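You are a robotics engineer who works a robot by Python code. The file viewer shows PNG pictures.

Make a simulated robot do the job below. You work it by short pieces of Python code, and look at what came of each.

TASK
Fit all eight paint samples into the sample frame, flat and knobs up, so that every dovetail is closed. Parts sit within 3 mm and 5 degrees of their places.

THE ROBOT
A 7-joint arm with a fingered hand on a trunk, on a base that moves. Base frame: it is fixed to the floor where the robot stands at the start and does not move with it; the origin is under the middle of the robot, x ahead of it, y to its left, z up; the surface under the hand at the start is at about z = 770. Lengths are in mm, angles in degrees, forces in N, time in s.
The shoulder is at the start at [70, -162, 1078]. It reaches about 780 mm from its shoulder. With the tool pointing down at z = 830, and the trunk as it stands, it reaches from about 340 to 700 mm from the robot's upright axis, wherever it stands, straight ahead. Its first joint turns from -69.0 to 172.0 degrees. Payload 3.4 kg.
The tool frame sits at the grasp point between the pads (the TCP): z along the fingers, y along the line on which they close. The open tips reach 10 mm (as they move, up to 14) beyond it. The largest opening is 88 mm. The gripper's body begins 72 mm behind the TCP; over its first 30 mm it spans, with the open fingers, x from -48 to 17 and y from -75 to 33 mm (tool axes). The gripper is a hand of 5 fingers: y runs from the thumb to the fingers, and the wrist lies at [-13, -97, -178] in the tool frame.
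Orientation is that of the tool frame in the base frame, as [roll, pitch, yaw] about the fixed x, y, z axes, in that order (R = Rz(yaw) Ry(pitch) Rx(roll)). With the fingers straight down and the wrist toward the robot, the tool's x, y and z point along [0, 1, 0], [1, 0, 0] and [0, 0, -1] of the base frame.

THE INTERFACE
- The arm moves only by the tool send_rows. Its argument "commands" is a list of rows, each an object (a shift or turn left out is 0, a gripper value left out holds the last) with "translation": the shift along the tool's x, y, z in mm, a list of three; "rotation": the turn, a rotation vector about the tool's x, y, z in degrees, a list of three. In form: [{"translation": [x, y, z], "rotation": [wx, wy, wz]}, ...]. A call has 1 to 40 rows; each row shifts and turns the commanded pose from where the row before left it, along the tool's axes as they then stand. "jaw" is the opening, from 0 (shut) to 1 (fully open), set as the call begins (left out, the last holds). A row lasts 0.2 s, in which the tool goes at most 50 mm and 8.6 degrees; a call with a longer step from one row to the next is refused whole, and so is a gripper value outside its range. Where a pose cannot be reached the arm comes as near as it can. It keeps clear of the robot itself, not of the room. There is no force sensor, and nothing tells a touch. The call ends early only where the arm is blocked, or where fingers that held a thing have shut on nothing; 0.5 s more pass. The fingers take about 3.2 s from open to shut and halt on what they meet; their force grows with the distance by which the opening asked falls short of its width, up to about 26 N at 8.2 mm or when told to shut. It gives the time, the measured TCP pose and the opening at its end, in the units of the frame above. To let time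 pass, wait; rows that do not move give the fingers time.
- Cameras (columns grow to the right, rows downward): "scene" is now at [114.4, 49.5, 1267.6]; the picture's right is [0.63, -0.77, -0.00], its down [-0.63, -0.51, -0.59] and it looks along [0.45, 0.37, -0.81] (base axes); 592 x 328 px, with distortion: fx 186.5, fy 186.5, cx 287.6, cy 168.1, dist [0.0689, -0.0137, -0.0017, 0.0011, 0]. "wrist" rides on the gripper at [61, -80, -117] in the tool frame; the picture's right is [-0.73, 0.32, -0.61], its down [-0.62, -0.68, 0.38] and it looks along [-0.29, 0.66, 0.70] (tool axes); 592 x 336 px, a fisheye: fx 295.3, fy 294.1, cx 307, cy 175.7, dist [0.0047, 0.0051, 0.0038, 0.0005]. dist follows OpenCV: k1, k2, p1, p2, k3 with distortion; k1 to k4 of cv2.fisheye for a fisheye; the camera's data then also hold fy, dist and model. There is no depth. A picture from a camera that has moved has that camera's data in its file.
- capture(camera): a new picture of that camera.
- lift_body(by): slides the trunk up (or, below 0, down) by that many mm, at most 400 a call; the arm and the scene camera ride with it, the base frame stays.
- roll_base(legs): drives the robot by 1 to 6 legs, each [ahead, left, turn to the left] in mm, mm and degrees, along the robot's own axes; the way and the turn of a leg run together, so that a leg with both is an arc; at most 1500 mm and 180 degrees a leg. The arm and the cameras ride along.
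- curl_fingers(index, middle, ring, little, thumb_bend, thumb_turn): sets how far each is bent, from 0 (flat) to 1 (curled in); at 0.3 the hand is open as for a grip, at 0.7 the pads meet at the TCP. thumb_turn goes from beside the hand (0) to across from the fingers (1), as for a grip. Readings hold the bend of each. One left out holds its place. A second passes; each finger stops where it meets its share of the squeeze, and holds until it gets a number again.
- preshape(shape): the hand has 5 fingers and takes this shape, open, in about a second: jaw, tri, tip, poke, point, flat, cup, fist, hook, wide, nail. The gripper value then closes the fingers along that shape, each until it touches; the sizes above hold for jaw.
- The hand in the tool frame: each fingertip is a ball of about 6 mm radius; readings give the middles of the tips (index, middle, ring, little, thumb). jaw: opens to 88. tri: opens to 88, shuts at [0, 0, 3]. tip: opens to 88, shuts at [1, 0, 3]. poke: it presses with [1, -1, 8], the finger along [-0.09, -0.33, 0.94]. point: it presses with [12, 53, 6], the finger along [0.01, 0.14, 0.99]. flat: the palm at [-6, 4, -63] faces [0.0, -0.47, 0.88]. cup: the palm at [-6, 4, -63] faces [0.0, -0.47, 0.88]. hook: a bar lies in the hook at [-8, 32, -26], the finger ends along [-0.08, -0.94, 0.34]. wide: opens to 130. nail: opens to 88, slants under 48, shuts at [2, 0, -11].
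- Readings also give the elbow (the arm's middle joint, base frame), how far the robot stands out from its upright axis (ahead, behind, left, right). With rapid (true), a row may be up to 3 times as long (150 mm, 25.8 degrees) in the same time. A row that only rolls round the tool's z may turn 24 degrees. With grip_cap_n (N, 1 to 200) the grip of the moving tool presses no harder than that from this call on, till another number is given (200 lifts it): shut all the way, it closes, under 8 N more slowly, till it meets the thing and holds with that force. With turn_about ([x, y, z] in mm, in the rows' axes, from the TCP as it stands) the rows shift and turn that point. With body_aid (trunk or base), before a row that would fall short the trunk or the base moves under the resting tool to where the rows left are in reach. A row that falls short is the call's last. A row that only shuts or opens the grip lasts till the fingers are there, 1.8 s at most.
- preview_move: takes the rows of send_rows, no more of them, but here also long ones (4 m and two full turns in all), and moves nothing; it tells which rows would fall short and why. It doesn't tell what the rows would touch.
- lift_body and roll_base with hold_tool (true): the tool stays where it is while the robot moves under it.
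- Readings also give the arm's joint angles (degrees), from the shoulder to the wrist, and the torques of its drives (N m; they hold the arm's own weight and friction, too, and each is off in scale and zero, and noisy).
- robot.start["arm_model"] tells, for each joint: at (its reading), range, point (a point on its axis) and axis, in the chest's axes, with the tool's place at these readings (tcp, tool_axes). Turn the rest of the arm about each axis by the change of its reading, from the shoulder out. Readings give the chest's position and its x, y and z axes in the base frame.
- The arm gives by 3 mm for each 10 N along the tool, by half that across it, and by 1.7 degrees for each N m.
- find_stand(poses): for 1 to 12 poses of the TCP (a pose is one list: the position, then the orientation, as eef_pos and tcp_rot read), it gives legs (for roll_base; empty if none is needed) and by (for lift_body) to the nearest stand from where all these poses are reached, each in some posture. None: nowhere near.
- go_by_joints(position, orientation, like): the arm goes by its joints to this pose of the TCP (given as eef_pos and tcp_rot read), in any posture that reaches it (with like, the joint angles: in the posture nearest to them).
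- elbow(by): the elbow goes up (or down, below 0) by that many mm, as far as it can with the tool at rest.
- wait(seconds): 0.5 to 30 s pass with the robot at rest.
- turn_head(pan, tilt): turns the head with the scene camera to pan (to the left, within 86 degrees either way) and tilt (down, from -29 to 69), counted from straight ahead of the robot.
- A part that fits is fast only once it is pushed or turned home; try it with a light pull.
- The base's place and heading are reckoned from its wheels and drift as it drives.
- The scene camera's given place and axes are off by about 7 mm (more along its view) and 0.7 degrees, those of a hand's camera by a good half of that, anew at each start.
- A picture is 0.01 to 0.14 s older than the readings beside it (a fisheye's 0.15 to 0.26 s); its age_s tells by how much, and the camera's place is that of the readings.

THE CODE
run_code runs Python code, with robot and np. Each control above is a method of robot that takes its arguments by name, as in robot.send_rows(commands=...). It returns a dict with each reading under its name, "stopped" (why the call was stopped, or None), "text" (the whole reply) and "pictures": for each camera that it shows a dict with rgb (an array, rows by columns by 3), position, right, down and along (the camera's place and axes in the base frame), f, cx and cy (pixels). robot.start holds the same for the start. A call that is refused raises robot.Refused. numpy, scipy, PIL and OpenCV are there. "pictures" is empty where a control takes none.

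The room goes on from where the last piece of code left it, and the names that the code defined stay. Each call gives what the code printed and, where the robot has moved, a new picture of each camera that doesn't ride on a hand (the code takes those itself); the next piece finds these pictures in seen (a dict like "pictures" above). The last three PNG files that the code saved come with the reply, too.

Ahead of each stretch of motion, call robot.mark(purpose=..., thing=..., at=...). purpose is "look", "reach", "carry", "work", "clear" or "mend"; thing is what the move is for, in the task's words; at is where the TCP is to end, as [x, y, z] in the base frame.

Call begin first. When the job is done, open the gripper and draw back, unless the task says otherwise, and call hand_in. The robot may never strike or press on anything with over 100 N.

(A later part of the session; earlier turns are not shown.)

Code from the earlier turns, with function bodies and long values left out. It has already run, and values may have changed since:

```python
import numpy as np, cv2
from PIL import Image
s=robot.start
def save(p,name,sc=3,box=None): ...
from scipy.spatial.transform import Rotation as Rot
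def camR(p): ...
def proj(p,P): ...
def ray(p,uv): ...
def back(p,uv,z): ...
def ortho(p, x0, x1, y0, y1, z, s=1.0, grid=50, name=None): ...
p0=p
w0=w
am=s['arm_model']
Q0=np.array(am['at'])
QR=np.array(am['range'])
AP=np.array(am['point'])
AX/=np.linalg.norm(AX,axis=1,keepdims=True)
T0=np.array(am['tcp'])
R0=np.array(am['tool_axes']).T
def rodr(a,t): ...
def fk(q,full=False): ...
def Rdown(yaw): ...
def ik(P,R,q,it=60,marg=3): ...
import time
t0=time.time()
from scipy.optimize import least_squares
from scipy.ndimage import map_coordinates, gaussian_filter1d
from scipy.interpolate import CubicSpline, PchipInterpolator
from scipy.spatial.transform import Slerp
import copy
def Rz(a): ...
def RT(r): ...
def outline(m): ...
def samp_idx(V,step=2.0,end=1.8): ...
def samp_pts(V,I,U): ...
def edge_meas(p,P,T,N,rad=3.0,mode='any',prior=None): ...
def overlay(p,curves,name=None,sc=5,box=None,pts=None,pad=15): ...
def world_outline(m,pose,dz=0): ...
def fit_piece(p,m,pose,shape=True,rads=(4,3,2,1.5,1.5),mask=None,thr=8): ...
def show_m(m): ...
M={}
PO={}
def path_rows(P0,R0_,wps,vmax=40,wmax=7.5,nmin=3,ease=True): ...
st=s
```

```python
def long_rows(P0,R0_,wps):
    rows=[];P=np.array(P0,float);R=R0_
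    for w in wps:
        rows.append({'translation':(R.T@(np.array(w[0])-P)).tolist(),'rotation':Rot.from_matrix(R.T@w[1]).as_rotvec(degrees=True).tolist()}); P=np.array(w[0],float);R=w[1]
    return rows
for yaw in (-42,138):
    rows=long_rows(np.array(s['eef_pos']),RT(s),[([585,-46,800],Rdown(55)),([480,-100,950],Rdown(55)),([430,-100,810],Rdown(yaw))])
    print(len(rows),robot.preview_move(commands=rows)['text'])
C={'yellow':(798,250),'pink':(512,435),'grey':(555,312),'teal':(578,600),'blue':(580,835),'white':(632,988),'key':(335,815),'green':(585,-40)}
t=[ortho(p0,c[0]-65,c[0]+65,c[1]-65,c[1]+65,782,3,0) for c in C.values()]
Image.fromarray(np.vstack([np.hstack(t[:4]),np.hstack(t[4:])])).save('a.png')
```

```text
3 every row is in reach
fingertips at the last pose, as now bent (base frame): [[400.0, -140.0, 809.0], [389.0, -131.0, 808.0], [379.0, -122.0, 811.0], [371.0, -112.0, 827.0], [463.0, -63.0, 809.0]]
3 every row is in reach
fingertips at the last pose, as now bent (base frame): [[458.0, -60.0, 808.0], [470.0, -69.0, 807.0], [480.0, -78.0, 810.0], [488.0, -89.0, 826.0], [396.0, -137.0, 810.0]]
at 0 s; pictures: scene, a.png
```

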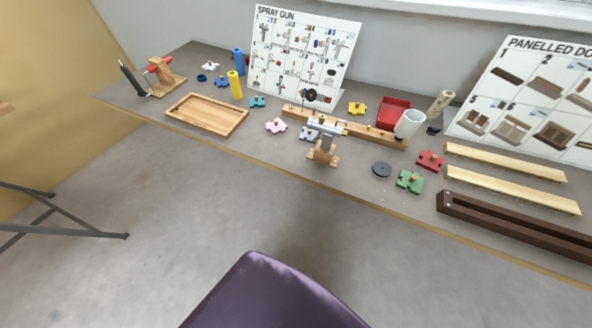

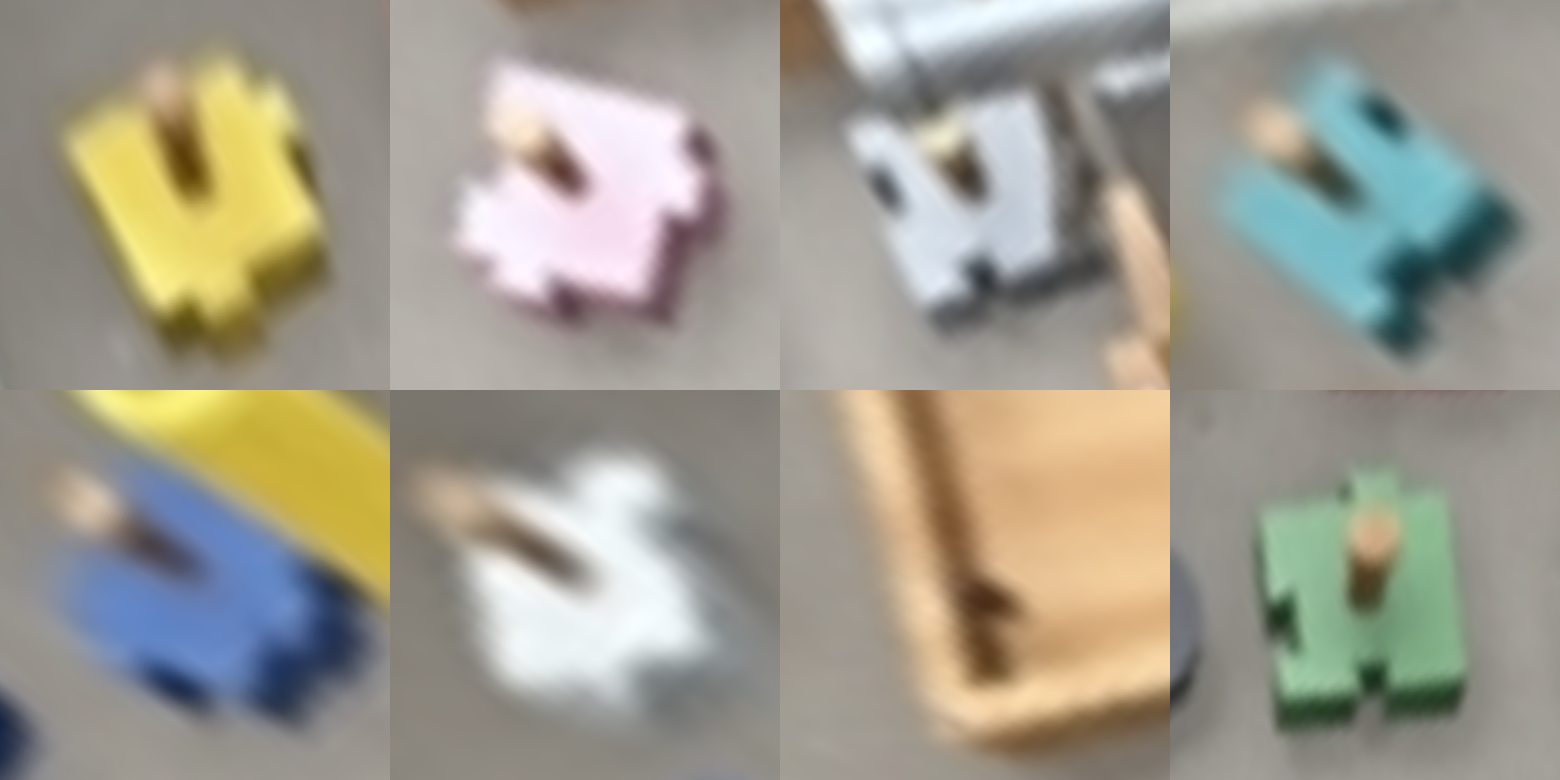

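```python
LOG=[]; stand=0
def brief(r):
    print({k:r[k] for k in ('stopped','t','eef_pos','tcp_rot','finger_gap','joint angles','robot x, y, heading','chest position') if k in r})
def snap():
    r=robot.capture(camera='wrist'); w=dict(r['pictures']['wrist']); w['st']={k:v for k,v in st.items() if k!='pictures'}; w['stand']=stand; LOG.append(w); return w
def go(wps,jaw=None,vmax=40,wmax=7.5,nmin=3,ease=True,quiet=False,**kw):
    global st
    rows=path_rows(np.array(st['eef_pos']),RT(st),wps,vmax,wmax,nmin,ease)
    if jaw is not None: kw['jaw']=jaw
    for i in range(0,len(rows),40):
        st=robot.send_rows(commands=rows[i:i+40],**kw)
        if st['stopped']: print(st['text']); break
    if not quiet: brief(st)
    return st
w0=dict(w0); w0['st']={k:v for k,v in s.items() if k!='pictures'}; w0['stand']=0; LOG.append(w0)
robot.mark(purpose='reach',thing='green paint sample',at=[588,-45,798])
go([([575,-105,905],Rdown(70))],jaw=0.5)
print(st['text'])
w1=snap()
go([([588,-47,838],Rdown(55))])
w2=snap()
save(w1,'a.png',2);save(w2,'b.png',2)
```

```text
{'stopped': None, 't': 2.5, 'eef_pos': [575.7, -105.1, 904.0], 'tcp_rot': [-179.9, 0.0, 69.8], 'finger_gap': 43.7, 'joint angles': [109.8, 29.4, -117.1, 98.6, -114.0, 70.8, -84.1], 'robot x, y, heading': [-0.6, -1.2, -0.1], 'chest position': [1.0, -1.8, 1077.7]}
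t: 2.5
eef_pos: [575.7, -105.1, 904.0]
tcp_rot: [-179.9, 0.0, 69.8]
finger_gap: 43.7
shape: jaw
bend: [0.5, 0.5, 0.5, 0.5, 0.5, 1.0]
fingertips: [[5.1, 28.3, 3.1], [-9.2, 28.0, 3.6], [-22.7, 29.2, -0.2], [-36.5, 29.7, -10.3], [-0.2, -27.8, 2.8]]
joint angles: [109.8, 29.4, -117.1, 98.6, -114.0, 70.8, -84.1]
joint torques: [12.89, -1.15, 4.69, -2.01, -0.44, 0.2, -0.06]
elbow: [337.2, -288.9, 1160.4]
joints allow a turn about the tool's z of: [60.0, -60.0]
trunk travel left (down, up): [-564.0, 376.0]
robot x, y, heading: [-0.6, -1.2, -0.1]
stands out: [628.0, 261.0, 261.0, 365.0]
chest position: [1.0, -1.8, 1077.7]
chest axes: [[1.0, 0.0, -0.001], [0.0, 1.0, 0.0013], [0.001, -0.0013, 1.0]]
head pan, tilt: [39.3, 54.2]
{'stopped': None, 't': 3.9, 'eef_pos': [585.3, -47.1, 839.8], 'tcp_rot': [179.9, 0.4, 55.1], 'finger_gap': 43.7, 'joint angles': [104.1, 10.9, -124.7, 84.2, -109.4, 72.4, -65.4], 'robot x, y, heading': [-0.6, -1.2, -0.1], 'chest position': [1.0, -1.1, 1077.2]}
at 4 s; pictures: scene, a.png, b.png
```

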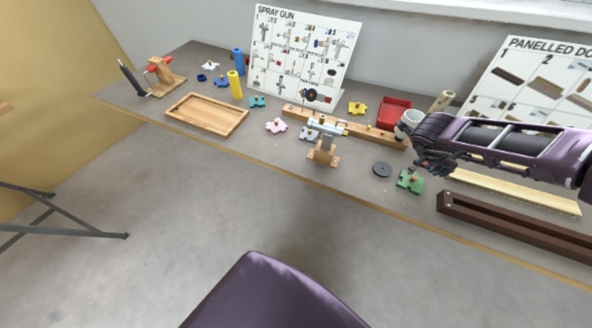

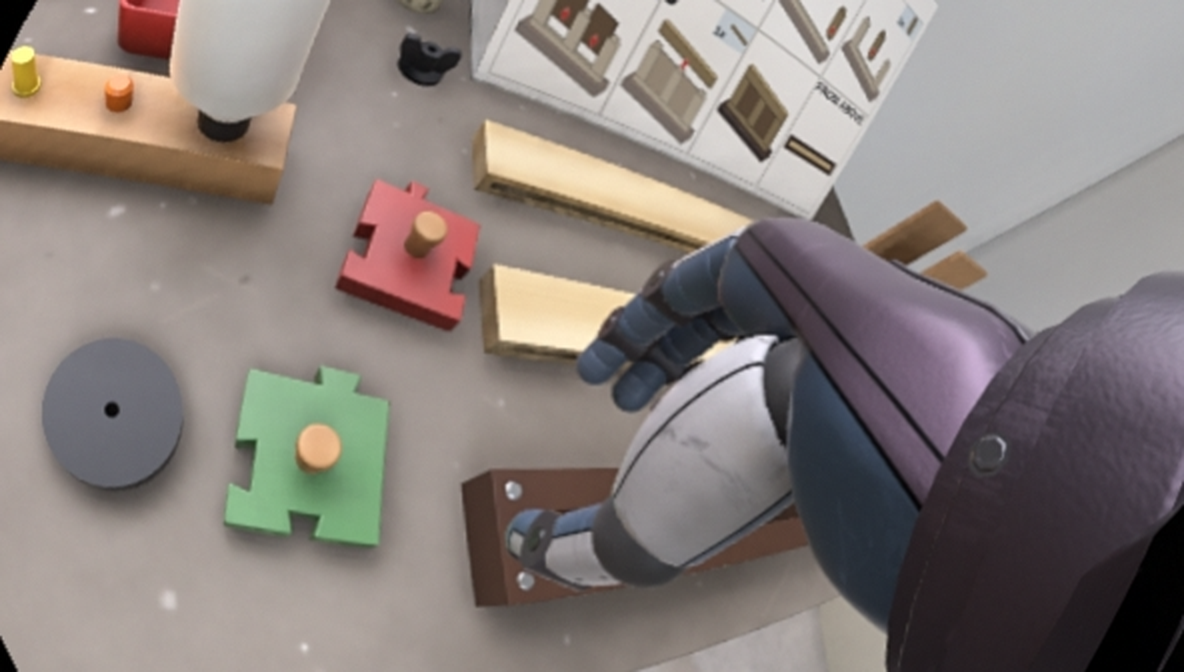

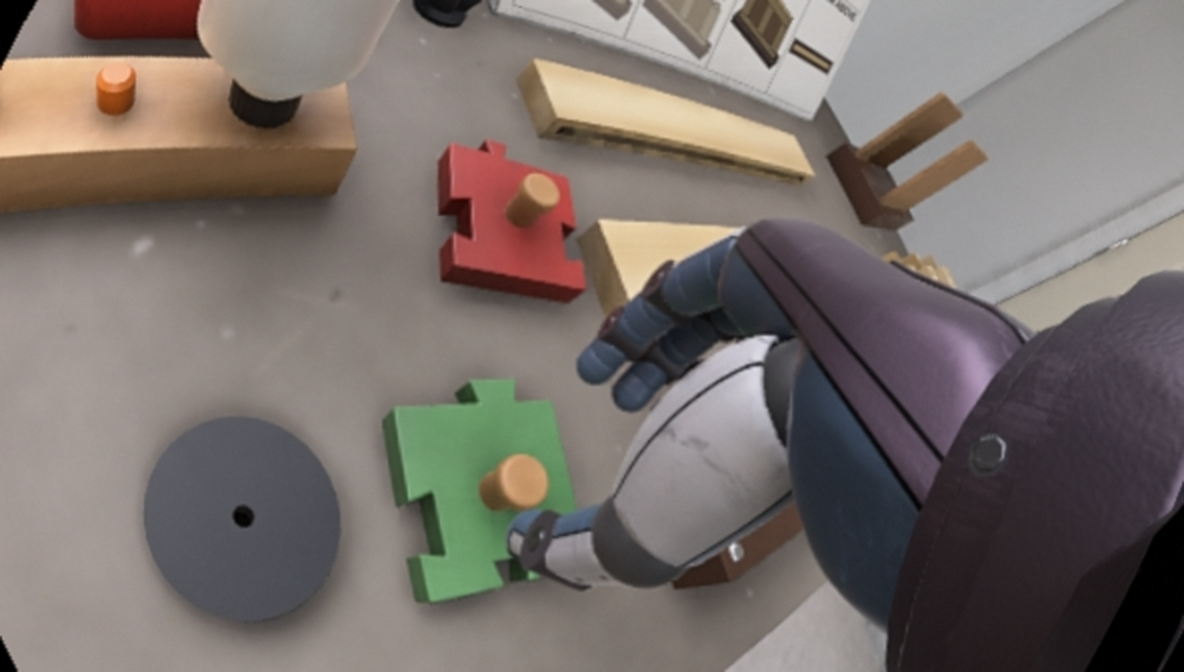

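```python
for w in LOG:
    R=RT(w['st']); print(np.round(R.T@(w['position']-w['st']['eef_pos']),2),np.round(camR(w)@R,4).tolist())
CT=np.mean([RT(w['st']).T@(w['position']-w['st']['eef_pos']) for w in LOG],0)
CR=Rot.from_matrix([(camR(w)@RT(w['st'])).T for w in LOG]).mean().as_matrix()  # cam->tool
def toolpose(w):
    Rc=Rot.from_matrix(camR(w).T).as_matrix(); R=Rc@CR.T; return w['position']-R@CT,R
def cal(w,c=None,d=None):
    c=HE if c is None else c
    if 'tp' not in w: w['tp']=toolpose(w)
    P,R=w['tp']
    if d is not None: P=P+d[:3]; R=Rot.from_rotvec(d[3:],degrees=True).as_matrix()@R
    o=dict(w); o['position']=P+R@(CT+c[:3]); Rc=R@Rot.from_rotvec(c[3:6],degrees=True).as_matrix()@CR
    o['right'],o['down'],o['along']=Rc.T; o['tp']=(P,R)
    return o
def intool(w,c=None):
    o=dict(w); o['tp']=(np.zeros(3),np.eye(3)); return cal(o,c)
HE=np.zeros(6)
def ball(p,c,r=6):
    c=np.array(c,float); v=c-p['position']; v/=np.linalg.norm(v); a=np.cross(v,[0,0,1.]);a/=np.linalg.norm(a); b=np.cross(v,a)
    t=np.linspace(0,2*np.pi,24,endpoint=False); return c+r*(np.cos(t)[:,None]*a+np.sin(t)[:,None]*b)
ims=[]
for w in (w0,w2):
    q=intool(w); ims.append(overlay(q,[ball(q,c) for c in w['st']['fingertips']],None,5,(220,130,380,330)))
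Image.fromarray(np.hstack(ims)).save('a.png')
for w in LOG:
    for k in ('green','red'):
        m,ps,e,pts=fit_piece(cal(w),M[k],PO[k],False,(8,6,4,3,2)); m,ps,e,pts=fit_piece(cal(w),m,ps); print(k,show_m(m),np.round(ps,1),round(e,2))
overlay(cal(w2),[world_outline(M[k],PO[k]) for k in M],'b.png',4);
```

```text
[  59.6   -78.9  -115.53] [[-0.7251, 0.3233, -0.6081], [-0.6233, -0.6833, 0.38], [-0.2927, 0.6546, 0.6969]]
[  59.48  -81.23 -118.96] [[-0.7269, 0.3231, -0.6061], [-0.6238, -0.6799, 0.3856], [-0.2875, 0.6583, 0.6958]]
[  60.94  -79.08 -115.77] [[-0.7251, 0.3235, -0.6078], [-0.6242, -0.6813, 0.3823], [-0.2904, 0.6567, 0.696]]
green h 32.01 - | T o-7.8 n14.0 w19.3 d9.0 | S o7.7 n17.4 w21.9 d8.9 | S o-0.1 n9.1 w14.1 d8.7 [587.4 -46.3 782.  -82.3] 0.05
red h 31.99 - | S o-7.9 n16.5 w22.8 d8.8 | T o8.4 n5.4 w11.5 d9.4 | S o7.6 n16.7 w23.0 d8.8 [708.  -64.9 782.  182. ] 0.06
green h 31.84 - | T o-7.9 n13.7 w18.3 d9.2 | S o7.9 n17.5 w21.9 d9.0 | S o0.0 n9.5 w13.5 d8.7 [588.6 -45.3 782.  -82.4] 0.15
red h 32.12 - | S o-8.0 n16.2 w22.6 d9.1 | T o8.5 n5.6 w9.7 d9.7 | S o7.9 n17.6 w22.5 d8.7 [709.6 -64.5 782.  181.9] 0.14
green h 31.10 - | T o-7.5 n14.3 w18.3 d8.6 | S o7.8 n16.6 w21.0 d8.6 | S o0.9 n11.4 w15.5 d8.4 [589.2 -43.6 782.  -82.8] 0.1
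red h 31.32 - | S o-7.6 n16.4 w21.1 d8.6 | T o7.5 n7.5 w11.3 d8.8 | S o7.8 n16.2 w21.5 d8.8 [706.4 -63.1 782.  181.7] 0.09
at 4 s; pictures: a.png, b.png
```

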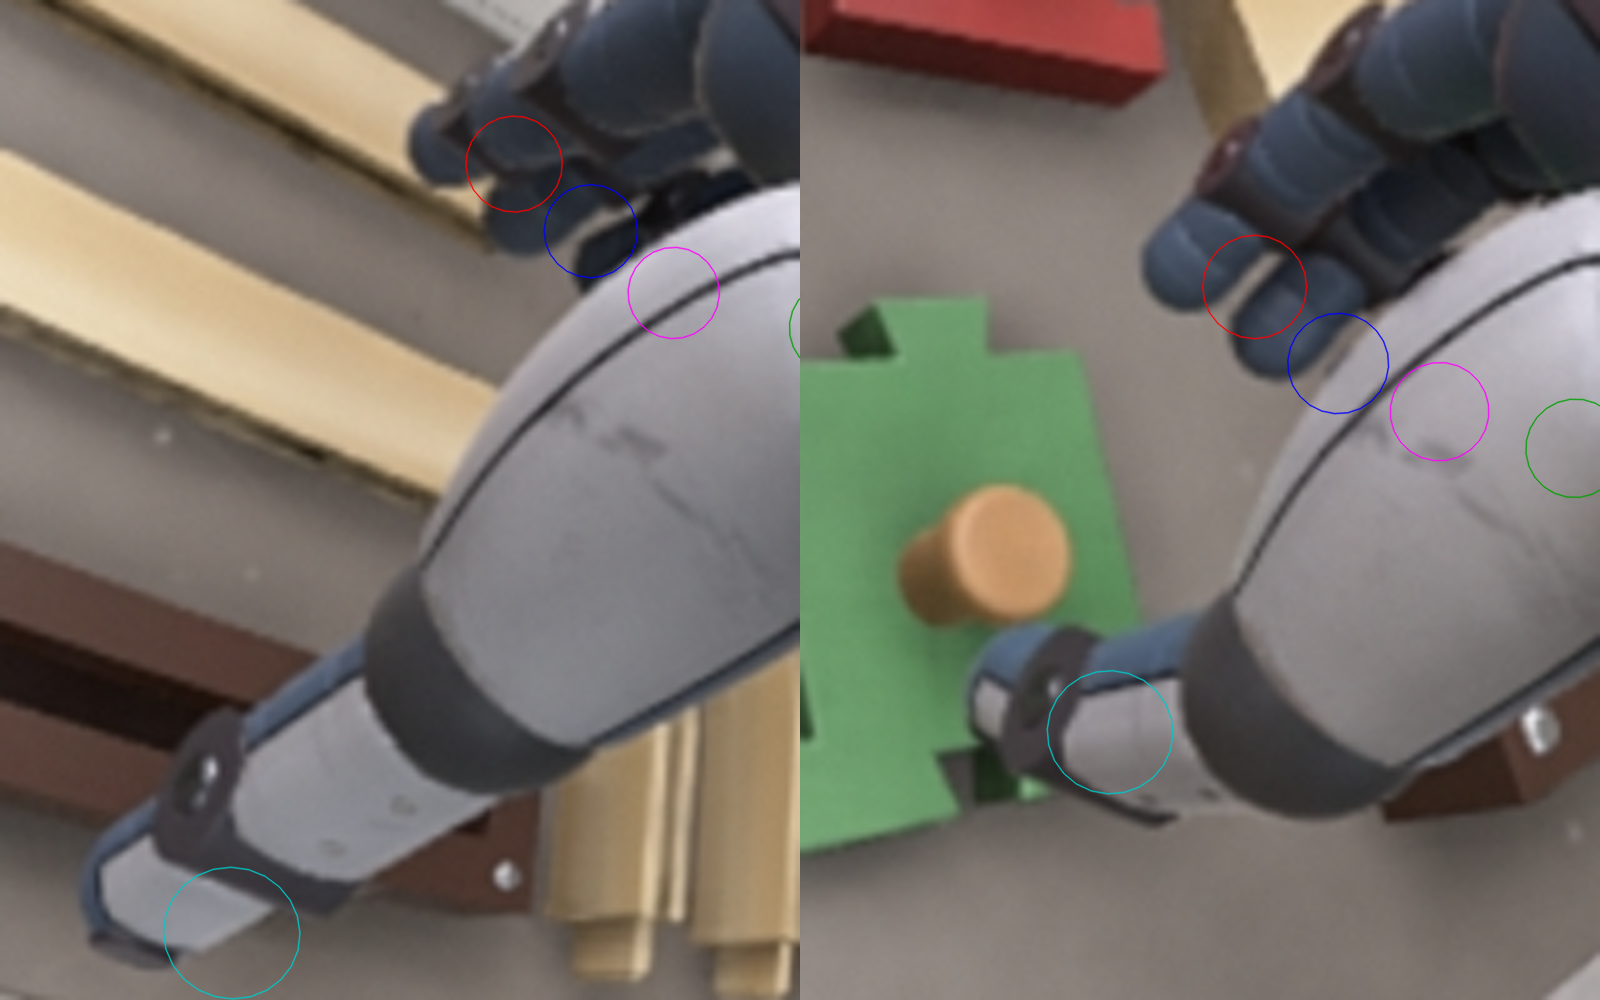

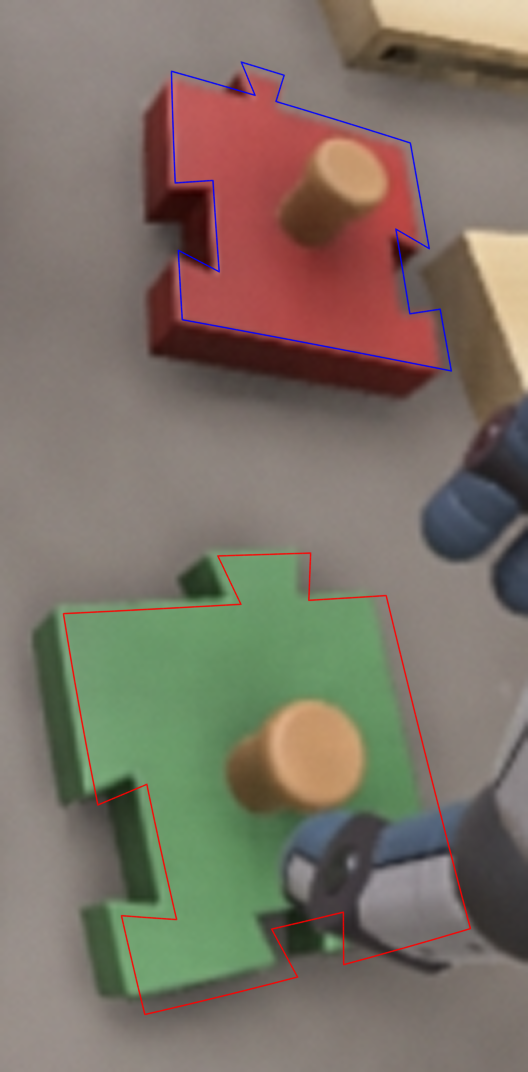

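```python
print([k for k in robot.capture(camera='wrist')])
def polymask(polys,dil=3):
    m=np.zeros((336,592),np.uint8)
    for P in polys: cv2.fillPoly(m,[np.round(np.array(P)/2).astype(np.int32)],1)
    return cv2.dilate(m,np.ones((2*dil+1,)*2,np.uint8))>0
MASK_HALF=polymask([[(575,360),(610,315),(660,265),(740,225),(800,215),(900,260),(1030,330),(1184,265),(1184,672),(885,672),(830,590),(790,505),(680,570),(640,592),(570,590),(505,555),(508,515),(600,500),(625,440),(640,412),(610,400),(580,385)]])
SH=dict(h=32.,o=7.9,Twn=14.0,Tww=18.8,Tnn=6.2,Tnw=11.,Swn=17.2,Sww=22.,Snn=9.3,Snw=14.,Td=9.,Sd=8.9)
def mk(code,sh=None,sc=None):
    sh=sh or SH; sc=SC if sc is None else sc; f=[]
    for c in code.split():
        f.append(None if c=='F' else (1 if c[0]=='T' else -1,sc*sh['o']*{'+':1,'0':0,'-':-1}[c[2]],sc*sh[c[:2]+'n'],sc*sh[c[:2]+'w'],sc*sh[c[0]+'d']))
    return {'h':sh['h']*sc,'f':f}
SC=1.0; TH=12.; ZT=782.
CODE={'green':'F Tw- Sw+ Sn0','red':'F Sw- Tn+ Sw+'}
def inmask(mask,me): return mask[np.clip(me[:,1].round().astype(int),0,mask.shape[0]-1),np.clip(me[:,0].round().astype(int),0,mask.shape[1]-1)]
def knobmask(p,c,R=np.eye(3),H=25,r=10.5):
    t=np.linspace(0,2*np.pi,20); ring=np.c_[np.cos(t),np.sin(t),0*t]
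    uv=proj(p,np.r_[ring*(r-1),ring*r+[0,0,H]]@R.T+np.array(c[:3])); m=np.zeros(p['rgb'].shape[:2],np.uint8)
    cv2.fillConvexPoly(m,cv2.convexHull(uv.round().astype(np.int32)),1); return cv2.dilate(m,np.ones((3,3),np.uint8))>0
def piece_obs(p,m,pos,R,mask=None,rad=2,thr=8,bottom=True):
    V=outline(m); I,U=samp_idx(V,2.0); P,T,N=samp_pts(V,I,U); Pw=P@R.T+pos; Nw=N@R.T
    km=knobmask(p,pos,R); km=km if mask is None else km|mask
    me,n,g=edge_meas(p,Pw,T@R.T,Nw,rad)
    wid=((proj(p,Pw-TH*R[:,2])-proj(p,Pw))*n).sum(1)   # visible side-face width, px
    ok=(g>thr)&~inmask(km,me)&((wid<0.2)|(wid>2.0))
    o=[(I[ok],U[ok],np.zeros(ok.sum()),me[ok],n[ok])]
    if bottom:
        outer=np.abs((P*N).sum(1))>m['h']-.5
        me,n,g=edge_meas(p,Pw-TH*R[:,2],T@R.T,Nw,rad+1,'bright')
        tm=np.zeros(p['rgb'].shape[:2],np.uint8); cv2.fillPoly(tm,[proj(p,np.c_[V,0*V[:,0]]@R.T+pos).round().astype(np.int32)],1); tm=cv2.dilate(tm,np.ones((5,5),np.uint8))>0
        ok=(g>thr)&~inmask(km|tm,me)&(wid>4)&outer
        o.append((I[ok],U[ok],np.ones(ok.sum()),me[ok],n[ok]))
    return [np.concatenate(x) for x in zip(*o)]
def piece_res(p,m,pos,R,ob,th=None):
    I,U,B,me,n=ob; P,_,_=samp_pts(outline(m),I,U); P[:,2]=-B*(th or TH)
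    return ((proj(p,P@R.T+pos)-me)*n).sum(1)
def rob(r,c=.4): return np.sign(r)*c*np.sqrt(np.log1p((r/c)**2))
TIPS=[(w0,0,(308.9,158.7),1.2),(w0,1,(324.1,172.7),1.2),(w2,0,(297.1,182.7),1.2),(w2,1,(314.5,196.9),1.2),(w0,4,(247.5,309.5),2.5),(w2,4,(263.9,267.5),2.5)]
obs=[]
for i,w in enumerate(LOG):
    for k in ('green','red'):
        p_=cal(w); m,ps,e,pts=fit_piece(p_,M[k],PO[k],False,(8,6,4,3,2),MASK_HALF); m,ps,e,pts=fit_piece(p_,m,ps,mask=MASK_HALF)
        obs.append((i,k,piece_obs(p_,m,np.array(ps[:3]),Rz(ps[3]),MASK_HALF)))
def res(x,tips=True):
    he=x[:6]; sc,th,zt=x[6:9]; ps={'green':x[9:12],'red':x[12:15]}; d=x[15:].reshape(-1,6); r=[]
    cams=[cal(w,he,d[i]) for i,w in enumerate(LOG)]
    for i,k,ob in obs: r.append(rob(piece_res(cams[i],mk(CODE[k],sc=sc),np.r_[ps[k][:2],zt],Rz(ps[k][2]),ob,th))/.6)
    if tips:
        for w,j,uv,sg in TIPS: r.append((proj(intool(w,he),np.array(w['st']['fingertips'][j]))-uv)/sg)
    r+=[he/[5,5,5,.5,.5,.5],(d/[1,1,1,.15,.15,.15]).ravel(),[(zt-th-770)/5]]
    return np.concatenate(r)
x0=np.r_[np.zeros(6),1,12,782,587.5,-46,-82.3,708,-65,182,np.zeros(18)]
for tips in (False,True):
    o=least_squares(res,x0,args=(tips,),x_scale='jac'); sd=np.sqrt(np.diag(np.linalg.inv(o.jac.T@o.jac)))
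    print(o.cost,np.round(o.x[:15],2),np.round(sd[:15],2),np.round(o.x[15:].reshape(-1,6),2),sep='\n')
np.set_printoptions(suppress=True,linewidth=160)
X1=o.x
```

```text
['stopped', 'text', 'taken', 'pictures']
37.20698077728228
[-3.4500e+00 -5.6000e-01 -4.5500e+00  5.6000e-01 -3.2000e-01  2.1000e-01
  1.0100e+00  1.4030e+01  7.7955e+02  5.8562e+02 -4.9850e+01 -8.2680e+01
  7.0736e+02 -6.9740e+01  1.8171e+02]
[3.38 3.51 3.68 0.14 0.16 0.42 0.01 0.19 3.65 3.16 3.1  0.43 2.7  2.65
 0.45]
[[ 0.06 -0.08  0.19  0.   -0.02 -0.08]
 [ 0.3  -0.14 -1.32 -0.05  0.2  -0.16]
 [-0.36  0.22  1.31  0.03 -0.13  0.23]]
39.67523708008367
[-5.7400e+00  3.1000e-01 -6.7800e+00  5.6000e-01 -3.3000e-01  2.0000e-02
  1.0100e+00  1.4020e+01  7.8183e+02  5.8559e+02 -5.2080e+01 -8.2490e+01
  7.0733e+02 -7.1560e+01  1.8190e+02]
[1.02 1.16 1.43 0.13 0.16 0.31 0.01 0.17 1.66 1.04 1.21 0.33 1.19 1.18
 0.35]
[[-0.17 -0.13  0.17 -0.   -0.   -0.07]
 [ 0.23 -0.1  -1.35 -0.05  0.2  -0.16]
 [-0.06  0.23  1.27  0.03 -0.14  0.23]]
at 4 s; pictures: none, as the robot has not moved
```

```python
HE=X1[:6].copy(); SC,TH,ZT=X1[6:9]; D=X1[15:].reshape(-1,6); print(SC)
PO['green']=[X1[9],X1[10],ZT,X1[11]]; PO['red']=[X1[12],X1[13],ZT,X1[14]]
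def circ(c,r,z,R=np.eye(3)):
    t=np.linspace(0,2*np.pi,24,endpoint=False); return np.c_[r*np.cos(t),r*np.sin(t),np.full(24,z)]@R.T+np.array(c[:3])
rowsim=[]
for draw in (0,1):
  ims=[]
  for i,k in ((2,'green'),(2,'red'),(1,'red'),(0,'red')):
    p_=cal(LOG[i],HE,D[i]); c=proj(p_,np.array(PO[k][:3])+[0,0,12]).astype(int)
    ims.append(overlay(p_,[circ(PO[k],7,0),circ(PO[k],9,24)] if draw else [],None,8,(c[0]-25,c[1]-25,c[0]+25,c[1]+25)))
  rowsim.append(np.hstack(ims))
Image.fromarray(np.vstack(rowsim)).save('a.png')
P,R=cal(w2,HE,D[2])['tp']; print(R.T@(np.array(PO['green'][:3])-P), Rot.from_matrix(R).as_euler('xyz',degrees=True))
```

```text
1.0115766099162162
[-4.61800048  2.36216282 58.32874047] [179.79699157   0.33352786  55.35234723]
at 4 s; pictures: a.png
```

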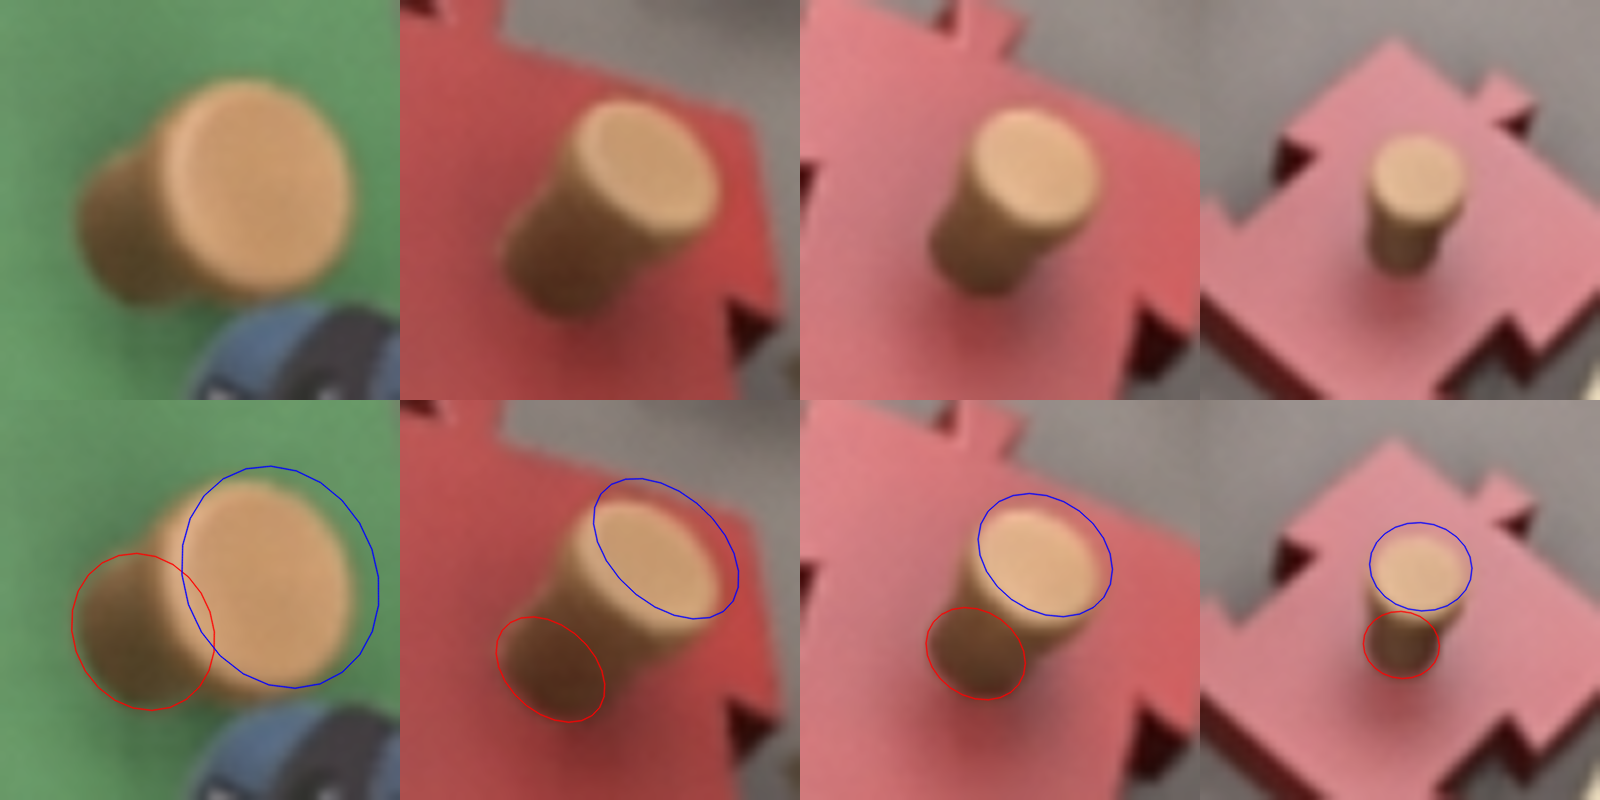

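```python
CMD=[P.copy(),R.copy()]
def go(wps,jaw=None,vmax=40,wmax=7.5,nmin=3,ease=True,quiet=False,**kw):
    global st,CMD
    rows=path_rows(CMD[0],CMD[1],wps,vmax,wmax,nmin,ease)
    if jaw is not None: kw['jaw']=jaw
    for i in range(0,len(rows),40):
        st=robot.send_rows(commands=rows[i:i+40],**kw)
        if st['stopped']: print(st['text']); break
    CMD=[np.array(wps[-1][0],float),np.array(wps[-1][1])]
    e=np.array(st['eef_pos'])-CMD[0]; er=Rot.from_matrix(RT(st)@CMD[1].T).as_rotvec(degrees=True)
    if not quiet: brief(st); print('  read-cmd',np.round(e,1),np.round(er,2))
    if st['stopped'] or np.linalg.norm(e)>10 or np.linalg.norm(er)>3:
        CMD=[np.array(st['eef_pos']),RT(st)]; raise RuntimeError('move fell short: '+st['text'])
    return st
GOFF=np.array([-2,0,12.5])
Rg=Rdown(55); Pg=np.array(PO['green'][:3])-Rg@GOFF
robot.mark(purpose='reach',thing='green paint sample',at=Pg.round(1).tolist())
go([(Pg+[0,0,22],Rg),(Pg,Rg)],jaw=0.36,vmax=15)
w3=snap(); print(st['fingertips'])
print(cal(w3)['tp'][0]-CMD[0])
overlay(cal(w3),[world_outline(mk(CODE['green']),PO['green'])],'a.png',5,(170,130,400,336));
```

```text
{'stopped': None, 't': 5.4, 'eef_pos': [587.7, -50.3, 794.3], 'tcp_rot': [180.0, -0.1, 54.6], 'finger_gap': 32.3, 'joint angles': [98.7, 10.1, -126.6, 81.6, -113.6, 69.5, -62.3], 'robot x, y, heading': [-0.6, -1.2, -0.1], 'chest position': [0.9, -1.2, 1077.2]}
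  read-cmd [ 1.   0.1 -0. ] [ 0.08 -0.06 -0.4 ]
[[4.5, 21.1, 3.1], [-7.9, 20.7, 2.9], [-23.4, 22.9, 0.4], [-35.8, 23.6, -9.6], [-0.1, -21.9, 1.0]]
[ 2.01111806 -0.07584145 -0.02538542]
at 5 s; pictures: scene, a.png
```

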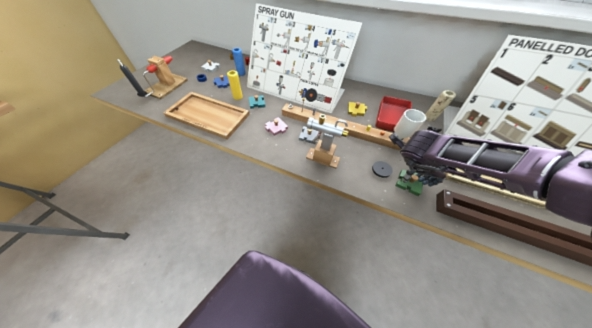

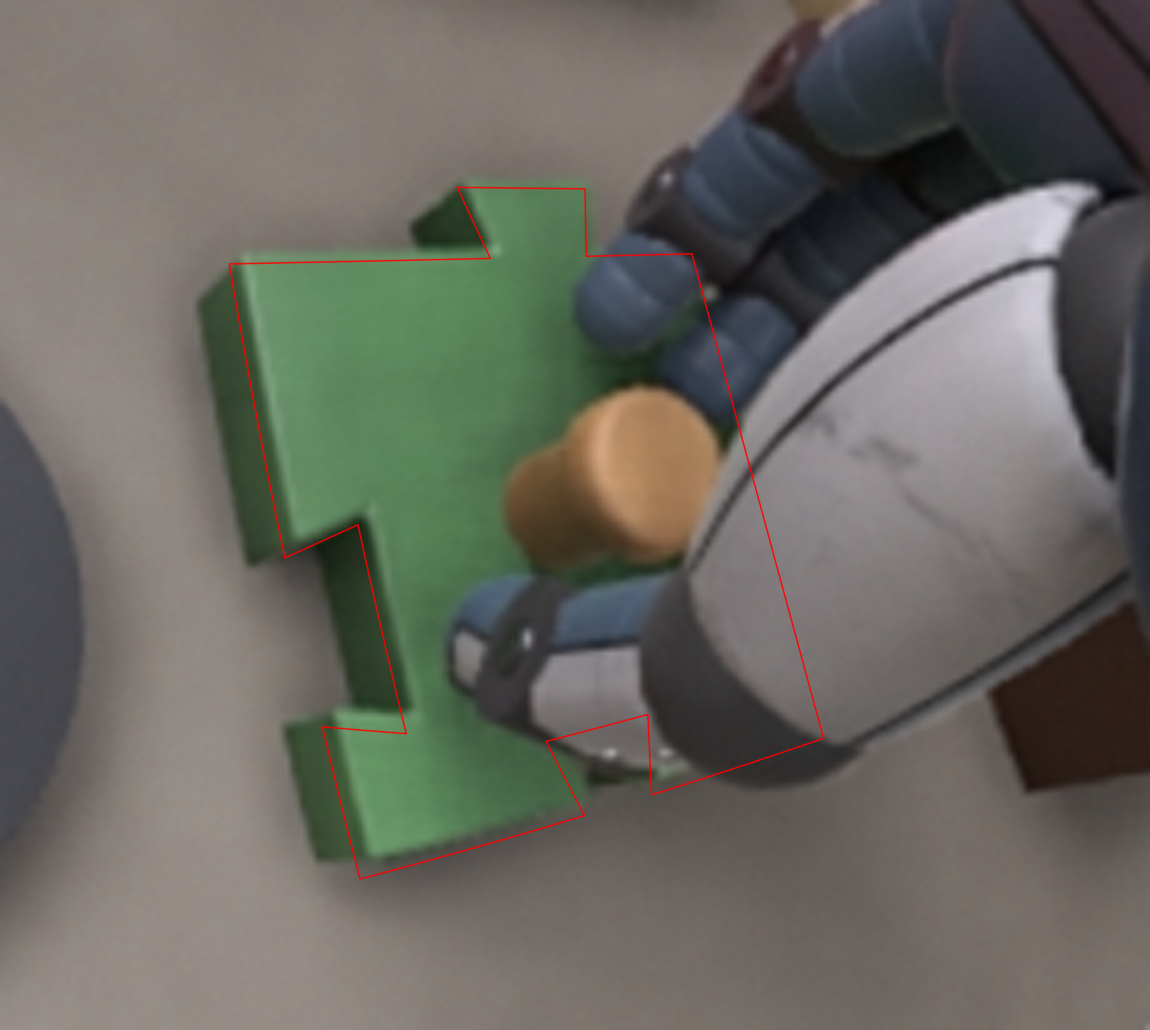

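```python
MASK_G=polymask([[(566,380),(590,340),(660,265),(740,225),(800,215),(900,260),(1030,330),(1184,265),(1184,672),(885,672),(830,590),(790,505),(680,565),(640,578),(570,570),(515,535),(520,497),(600,485),(615,440),(600,420),(580,402)]])
def fit6(p,m,pos,R,mask,rads=(6,4,3,2,2),sig=(50,50,50,30,30,30)):
    pos=np.array(pos,float); x=np.zeros(6)
    un=lambda x:(pos+x[:3],Rot.from_rotvec(x[3:],degrees=True).as_matrix()@R)
    for rad in rads:
        ob=piece_obs(p,m,*un(x),mask,rad,thr=5)
        o=least_squares(lambda x:np.r_[rob(piece_res(p,m,*un(x),ob),max(.5,rad/4))/.6,x/np.array(sig)],x); x=o.x
    return *un(x),np.median(np.abs(o.fun[:-6]))*.6,ob
def wo6(m,pos,R,dz=0):
    V=outline(m); return np.c_[V,np.full(len(V),dz)]@R.T+pos
def tiltstr(R): # piece in tool frame
    return 'tilt %s yaw %.2f'%(np.round(np.degrees(R[:2,2]),2),np.degrees(np.arctan2(-R[1,0],R[0,0])))
m=mk(CODE['green'])
pos,Rp,e,ob=fit6(intool(w3),m,GOFF,Rg.T@Rz(PO['green'][3]),MASK_G); print(pos,tiltstr(Rp),e)
pos2,Rp2,e,ob=fit6(intool(w3),m,GOFF,Rg.T@Rz(PO['green'][3]),MASK_G,sig=(50,50,.3,.1,.1,30)); print(pos2,tiltstr(Rp2),e)
if np.abs(pos2-GOFF).max()<2:
    Z={'translation':[0,0,0],'rotation':[0,0,0]}
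    st=robot.send_rows(commands=[Z],jaw=0,grip_cap_n=14); print(st['text'])
    w4=snap()
    overlay(intool(w4),[wo6(m,pos,Rp)],'a.png',5,(170,130,400,336));
```

```text
[-3.50855823  0.66361945 13.17106023] tilt [1.02 0.85] yaw -137.52 0.10718472021652194
[-3.48854249  0.63959667 13.15114641] tilt [0.05 0.02] yaw -137.02 0.14154488742936863
t: 7.5
eef_pos: [587.4, -51.1, 795.5]
tcp_rot: [179.9, -0.1, 54.6]
finger_gap: 4.9
shape: jaw
bend: [0.69, 0.65, 0.71, 0.71, 0.69, 1.0]
fingertips: [[5.9, 8.1, 2.7], [-9.9, 11.0, 4.1], [-24.0, 4.1, 0.5], [-35.0, 5.4, -10.3], [1.0, -7.4, 1.9]]
joint angles: [98.7, 10.1, -126.6, 81.7, -113.6, 69.5, -62.3]
joint torques: [12.98, 0.42, 2.9, -2.85, -0.28, 0.32, -0.07]
elbow: [378.8, -193.3, 1109.7]
joints allow a turn about the tool's z of: [40.0, -70.0]
trunk travel left (down, up): [-564.0, 376.0]
robot x, y, heading: [-0.6, -1.2, -0.1]
stands out: [623.0, 261.0, 261.0, 267.0]
chest position: [0.5, -1.1, 1077.2]
chest axes: [[1.0, 0.0, -0.0007], [0.0, 1.0, 0.0007], [0.0007, -0.0007, 1.0]]
head pan, tilt: [39.3, 54.2]
at 8 s; pictures: scene, a.png
```

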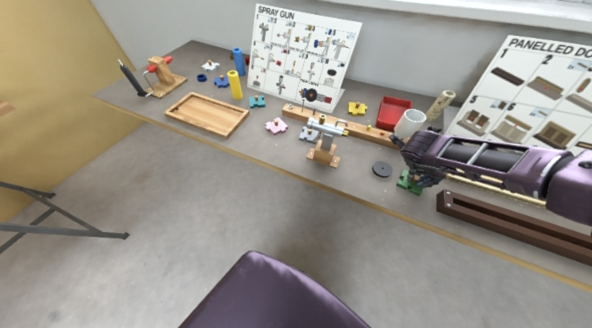

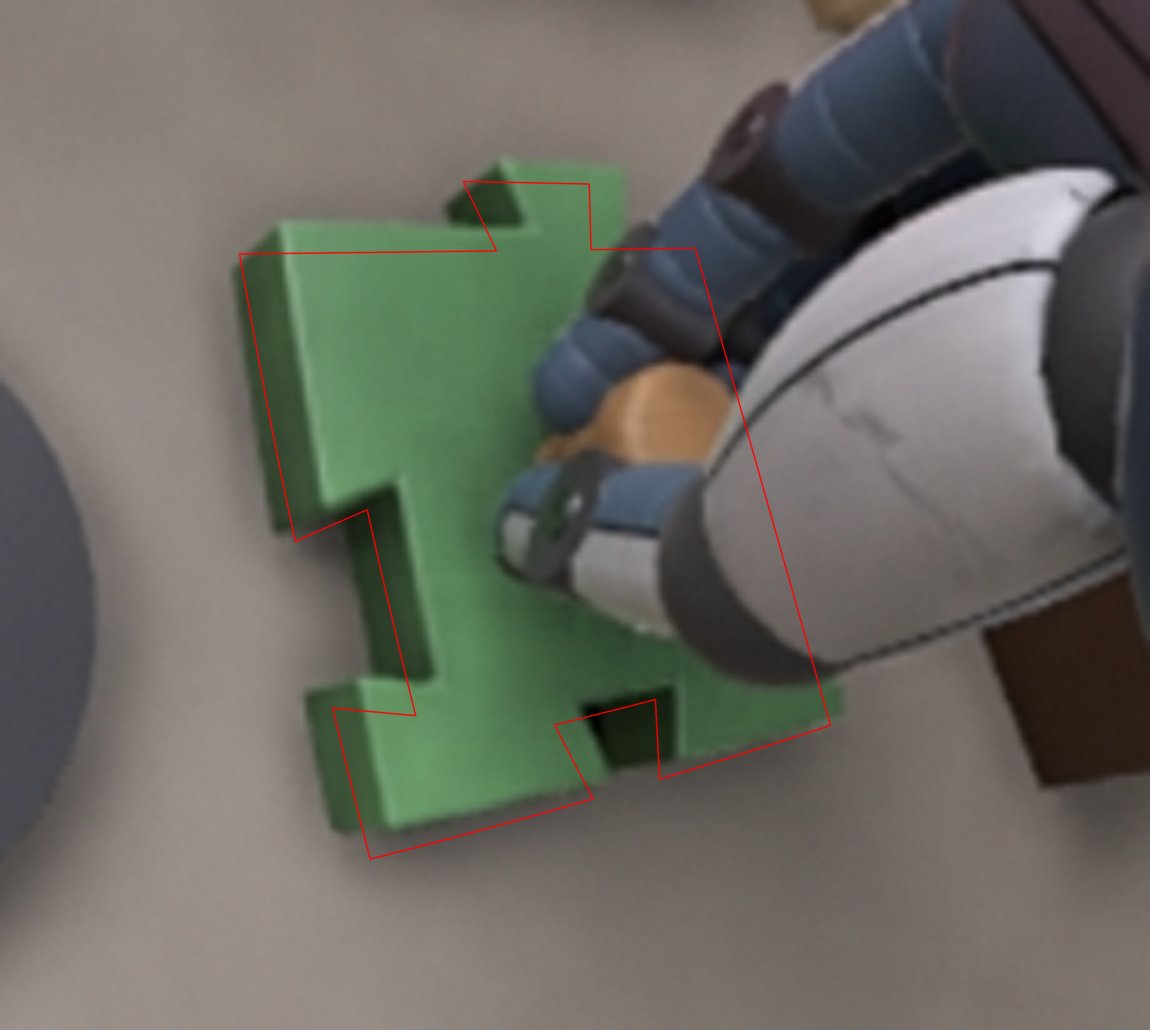

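```python
MASK_C=polymask([[(552,410),(565,385),(590,345),(660,265),(740,225),(800,215),(900,260),(1030,330),(1184,265),(1184,672),(885,672),(830,590),(795,485),(680,528),(650,538),(600,518),(538,488),(540,452),(555,440)]])
pos,Rp,e,ob=fit6(intool(w4),m,pos+[-1,3,0],Rp,MASK_C); print(pos,tiltstr(Rp),e)
E=back(p0,np.array([[275,288],[640,430],[1000,565],[1400,712],[1770,852]])/3-.33,768); print(E)
tdir=E[0]-E[-1]; print(np.degrees(np.arctan2(-tdir[0],tdir[1])))
TA=15.0; RTAB=Rz(TA)
print('edge',E@RTAB)
print('floor',back(p0,np.array([[385,708],[163,585],[440,365],[0,675],[0,750]])/3,0)@RTAB)
print('table2',back(p0,np.array([[45,325]])/3,750)@RTAB)
E=back(cal(w0),np.array([[0,488],[200,580],[400,640]])/2,768); print(E@RTAB)
print('frame',back(p0,[[163.5,112.5],[191.5,91.5],[248.5,110.5],[226,136]],790)@RTAB)
```

```text
[-4.40570858  3.9142489  10.96384202] tilt [0.27 0.51] yaw -139.33 0.1647534214381115
[[ 156.48912265 1165.55425172  768.        ]
 [ 308.37787485  559.13708751  768.        ]
 [ 422.51927246  124.31460703  768.        ]
 [ 510.08766448 -200.88620602  768.        ]
 [ 563.85811221 -415.96263016  768.        ]]
14.444327243959538
edge [[ 452.82452355 1085.33658839  768.        ]
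 [ 442.58548064  460.27088616  768.        ]
 [ 440.29726526   10.72265488  768.        ]
 [ 440.71367278 -326.06157678  768.        ]
 [ 436.98606221 -547.72626542  768.        ]]
floor [[  43.43750927 1109.30629185    0.        ]
 [  47.96916194 1825.20854941    0.        ]
 [ 897.78212878 1891.38998958    0.        ]
 [-224.57492275 1903.35336222    0.        ]
 [-311.15616382 1722.17374874    0.        ]]
table2 [ 278.86058261 1300.85343905  750.        ]
[[ 434.38006666 -180.58959208  768.        ]
 [ 437.11613183 -314.70926231  768.        ]
 [ 441.6666943  -443.93896662  768.        ]]
frame [[480.99725396 710.09901052 790.        ]
 [638.47295573 710.02992522 790.        ]
 [632.57601234 422.30776655 790.        ]
 [475.5145039  420.41173751 790.        ]]
at 8 s; pictures: none, as the robot has not moved
```

```python
HOLD=(pos,Rp)
robot.mark(purpose='carry',thing='green paint sample',at=[450,-110,1005])
go([(CMD[0]+[-3,0,45],Rdown(55),2),([450,-110,1005],Rdown(55))])
w5=snap()
pos,Rp,e,ob=fit6(intool(w5),m,*HOLD,MASK_C); print(pos,tiltstr(Rp),e); HOLD=(pos,Rp)
robot.mark(purpose='look',thing='the way to the sample frame',at=[450,-110,1005])
st=robot.turn_head(pan=72,tilt=42)
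p1=robot.capture(camera='scene')['pictures']['scene']
save(p1,'a.png',3); save(w5,'b.png',2)
```

```text
{'stopped': None, 't': 10.2, 'eef_pos': [450.0, -111.6, 1004.0], 'tcp_rot': [180.0, -0.2, 54.6], 'finger_gap': 3.5, 'joint angles': [144.2, 24.9, -132.0, 122.9, -88.6, 72.9, -60.6], 'robot x, y, heading': [-0.6, -1.2, -0.1], 'chest position': [0.2, -2.3, 1077.3]}
  read-cmd [ 0.  -1.6 -1. ] [ 0.16 -0.12 -0.4 ]
[-5.16971918  4.01101379 11.08526711] tilt [-3.98  1.43] yaw -142.29 0.16282064208100241
at 12 s; pictures: scene, a.png, b.png
```

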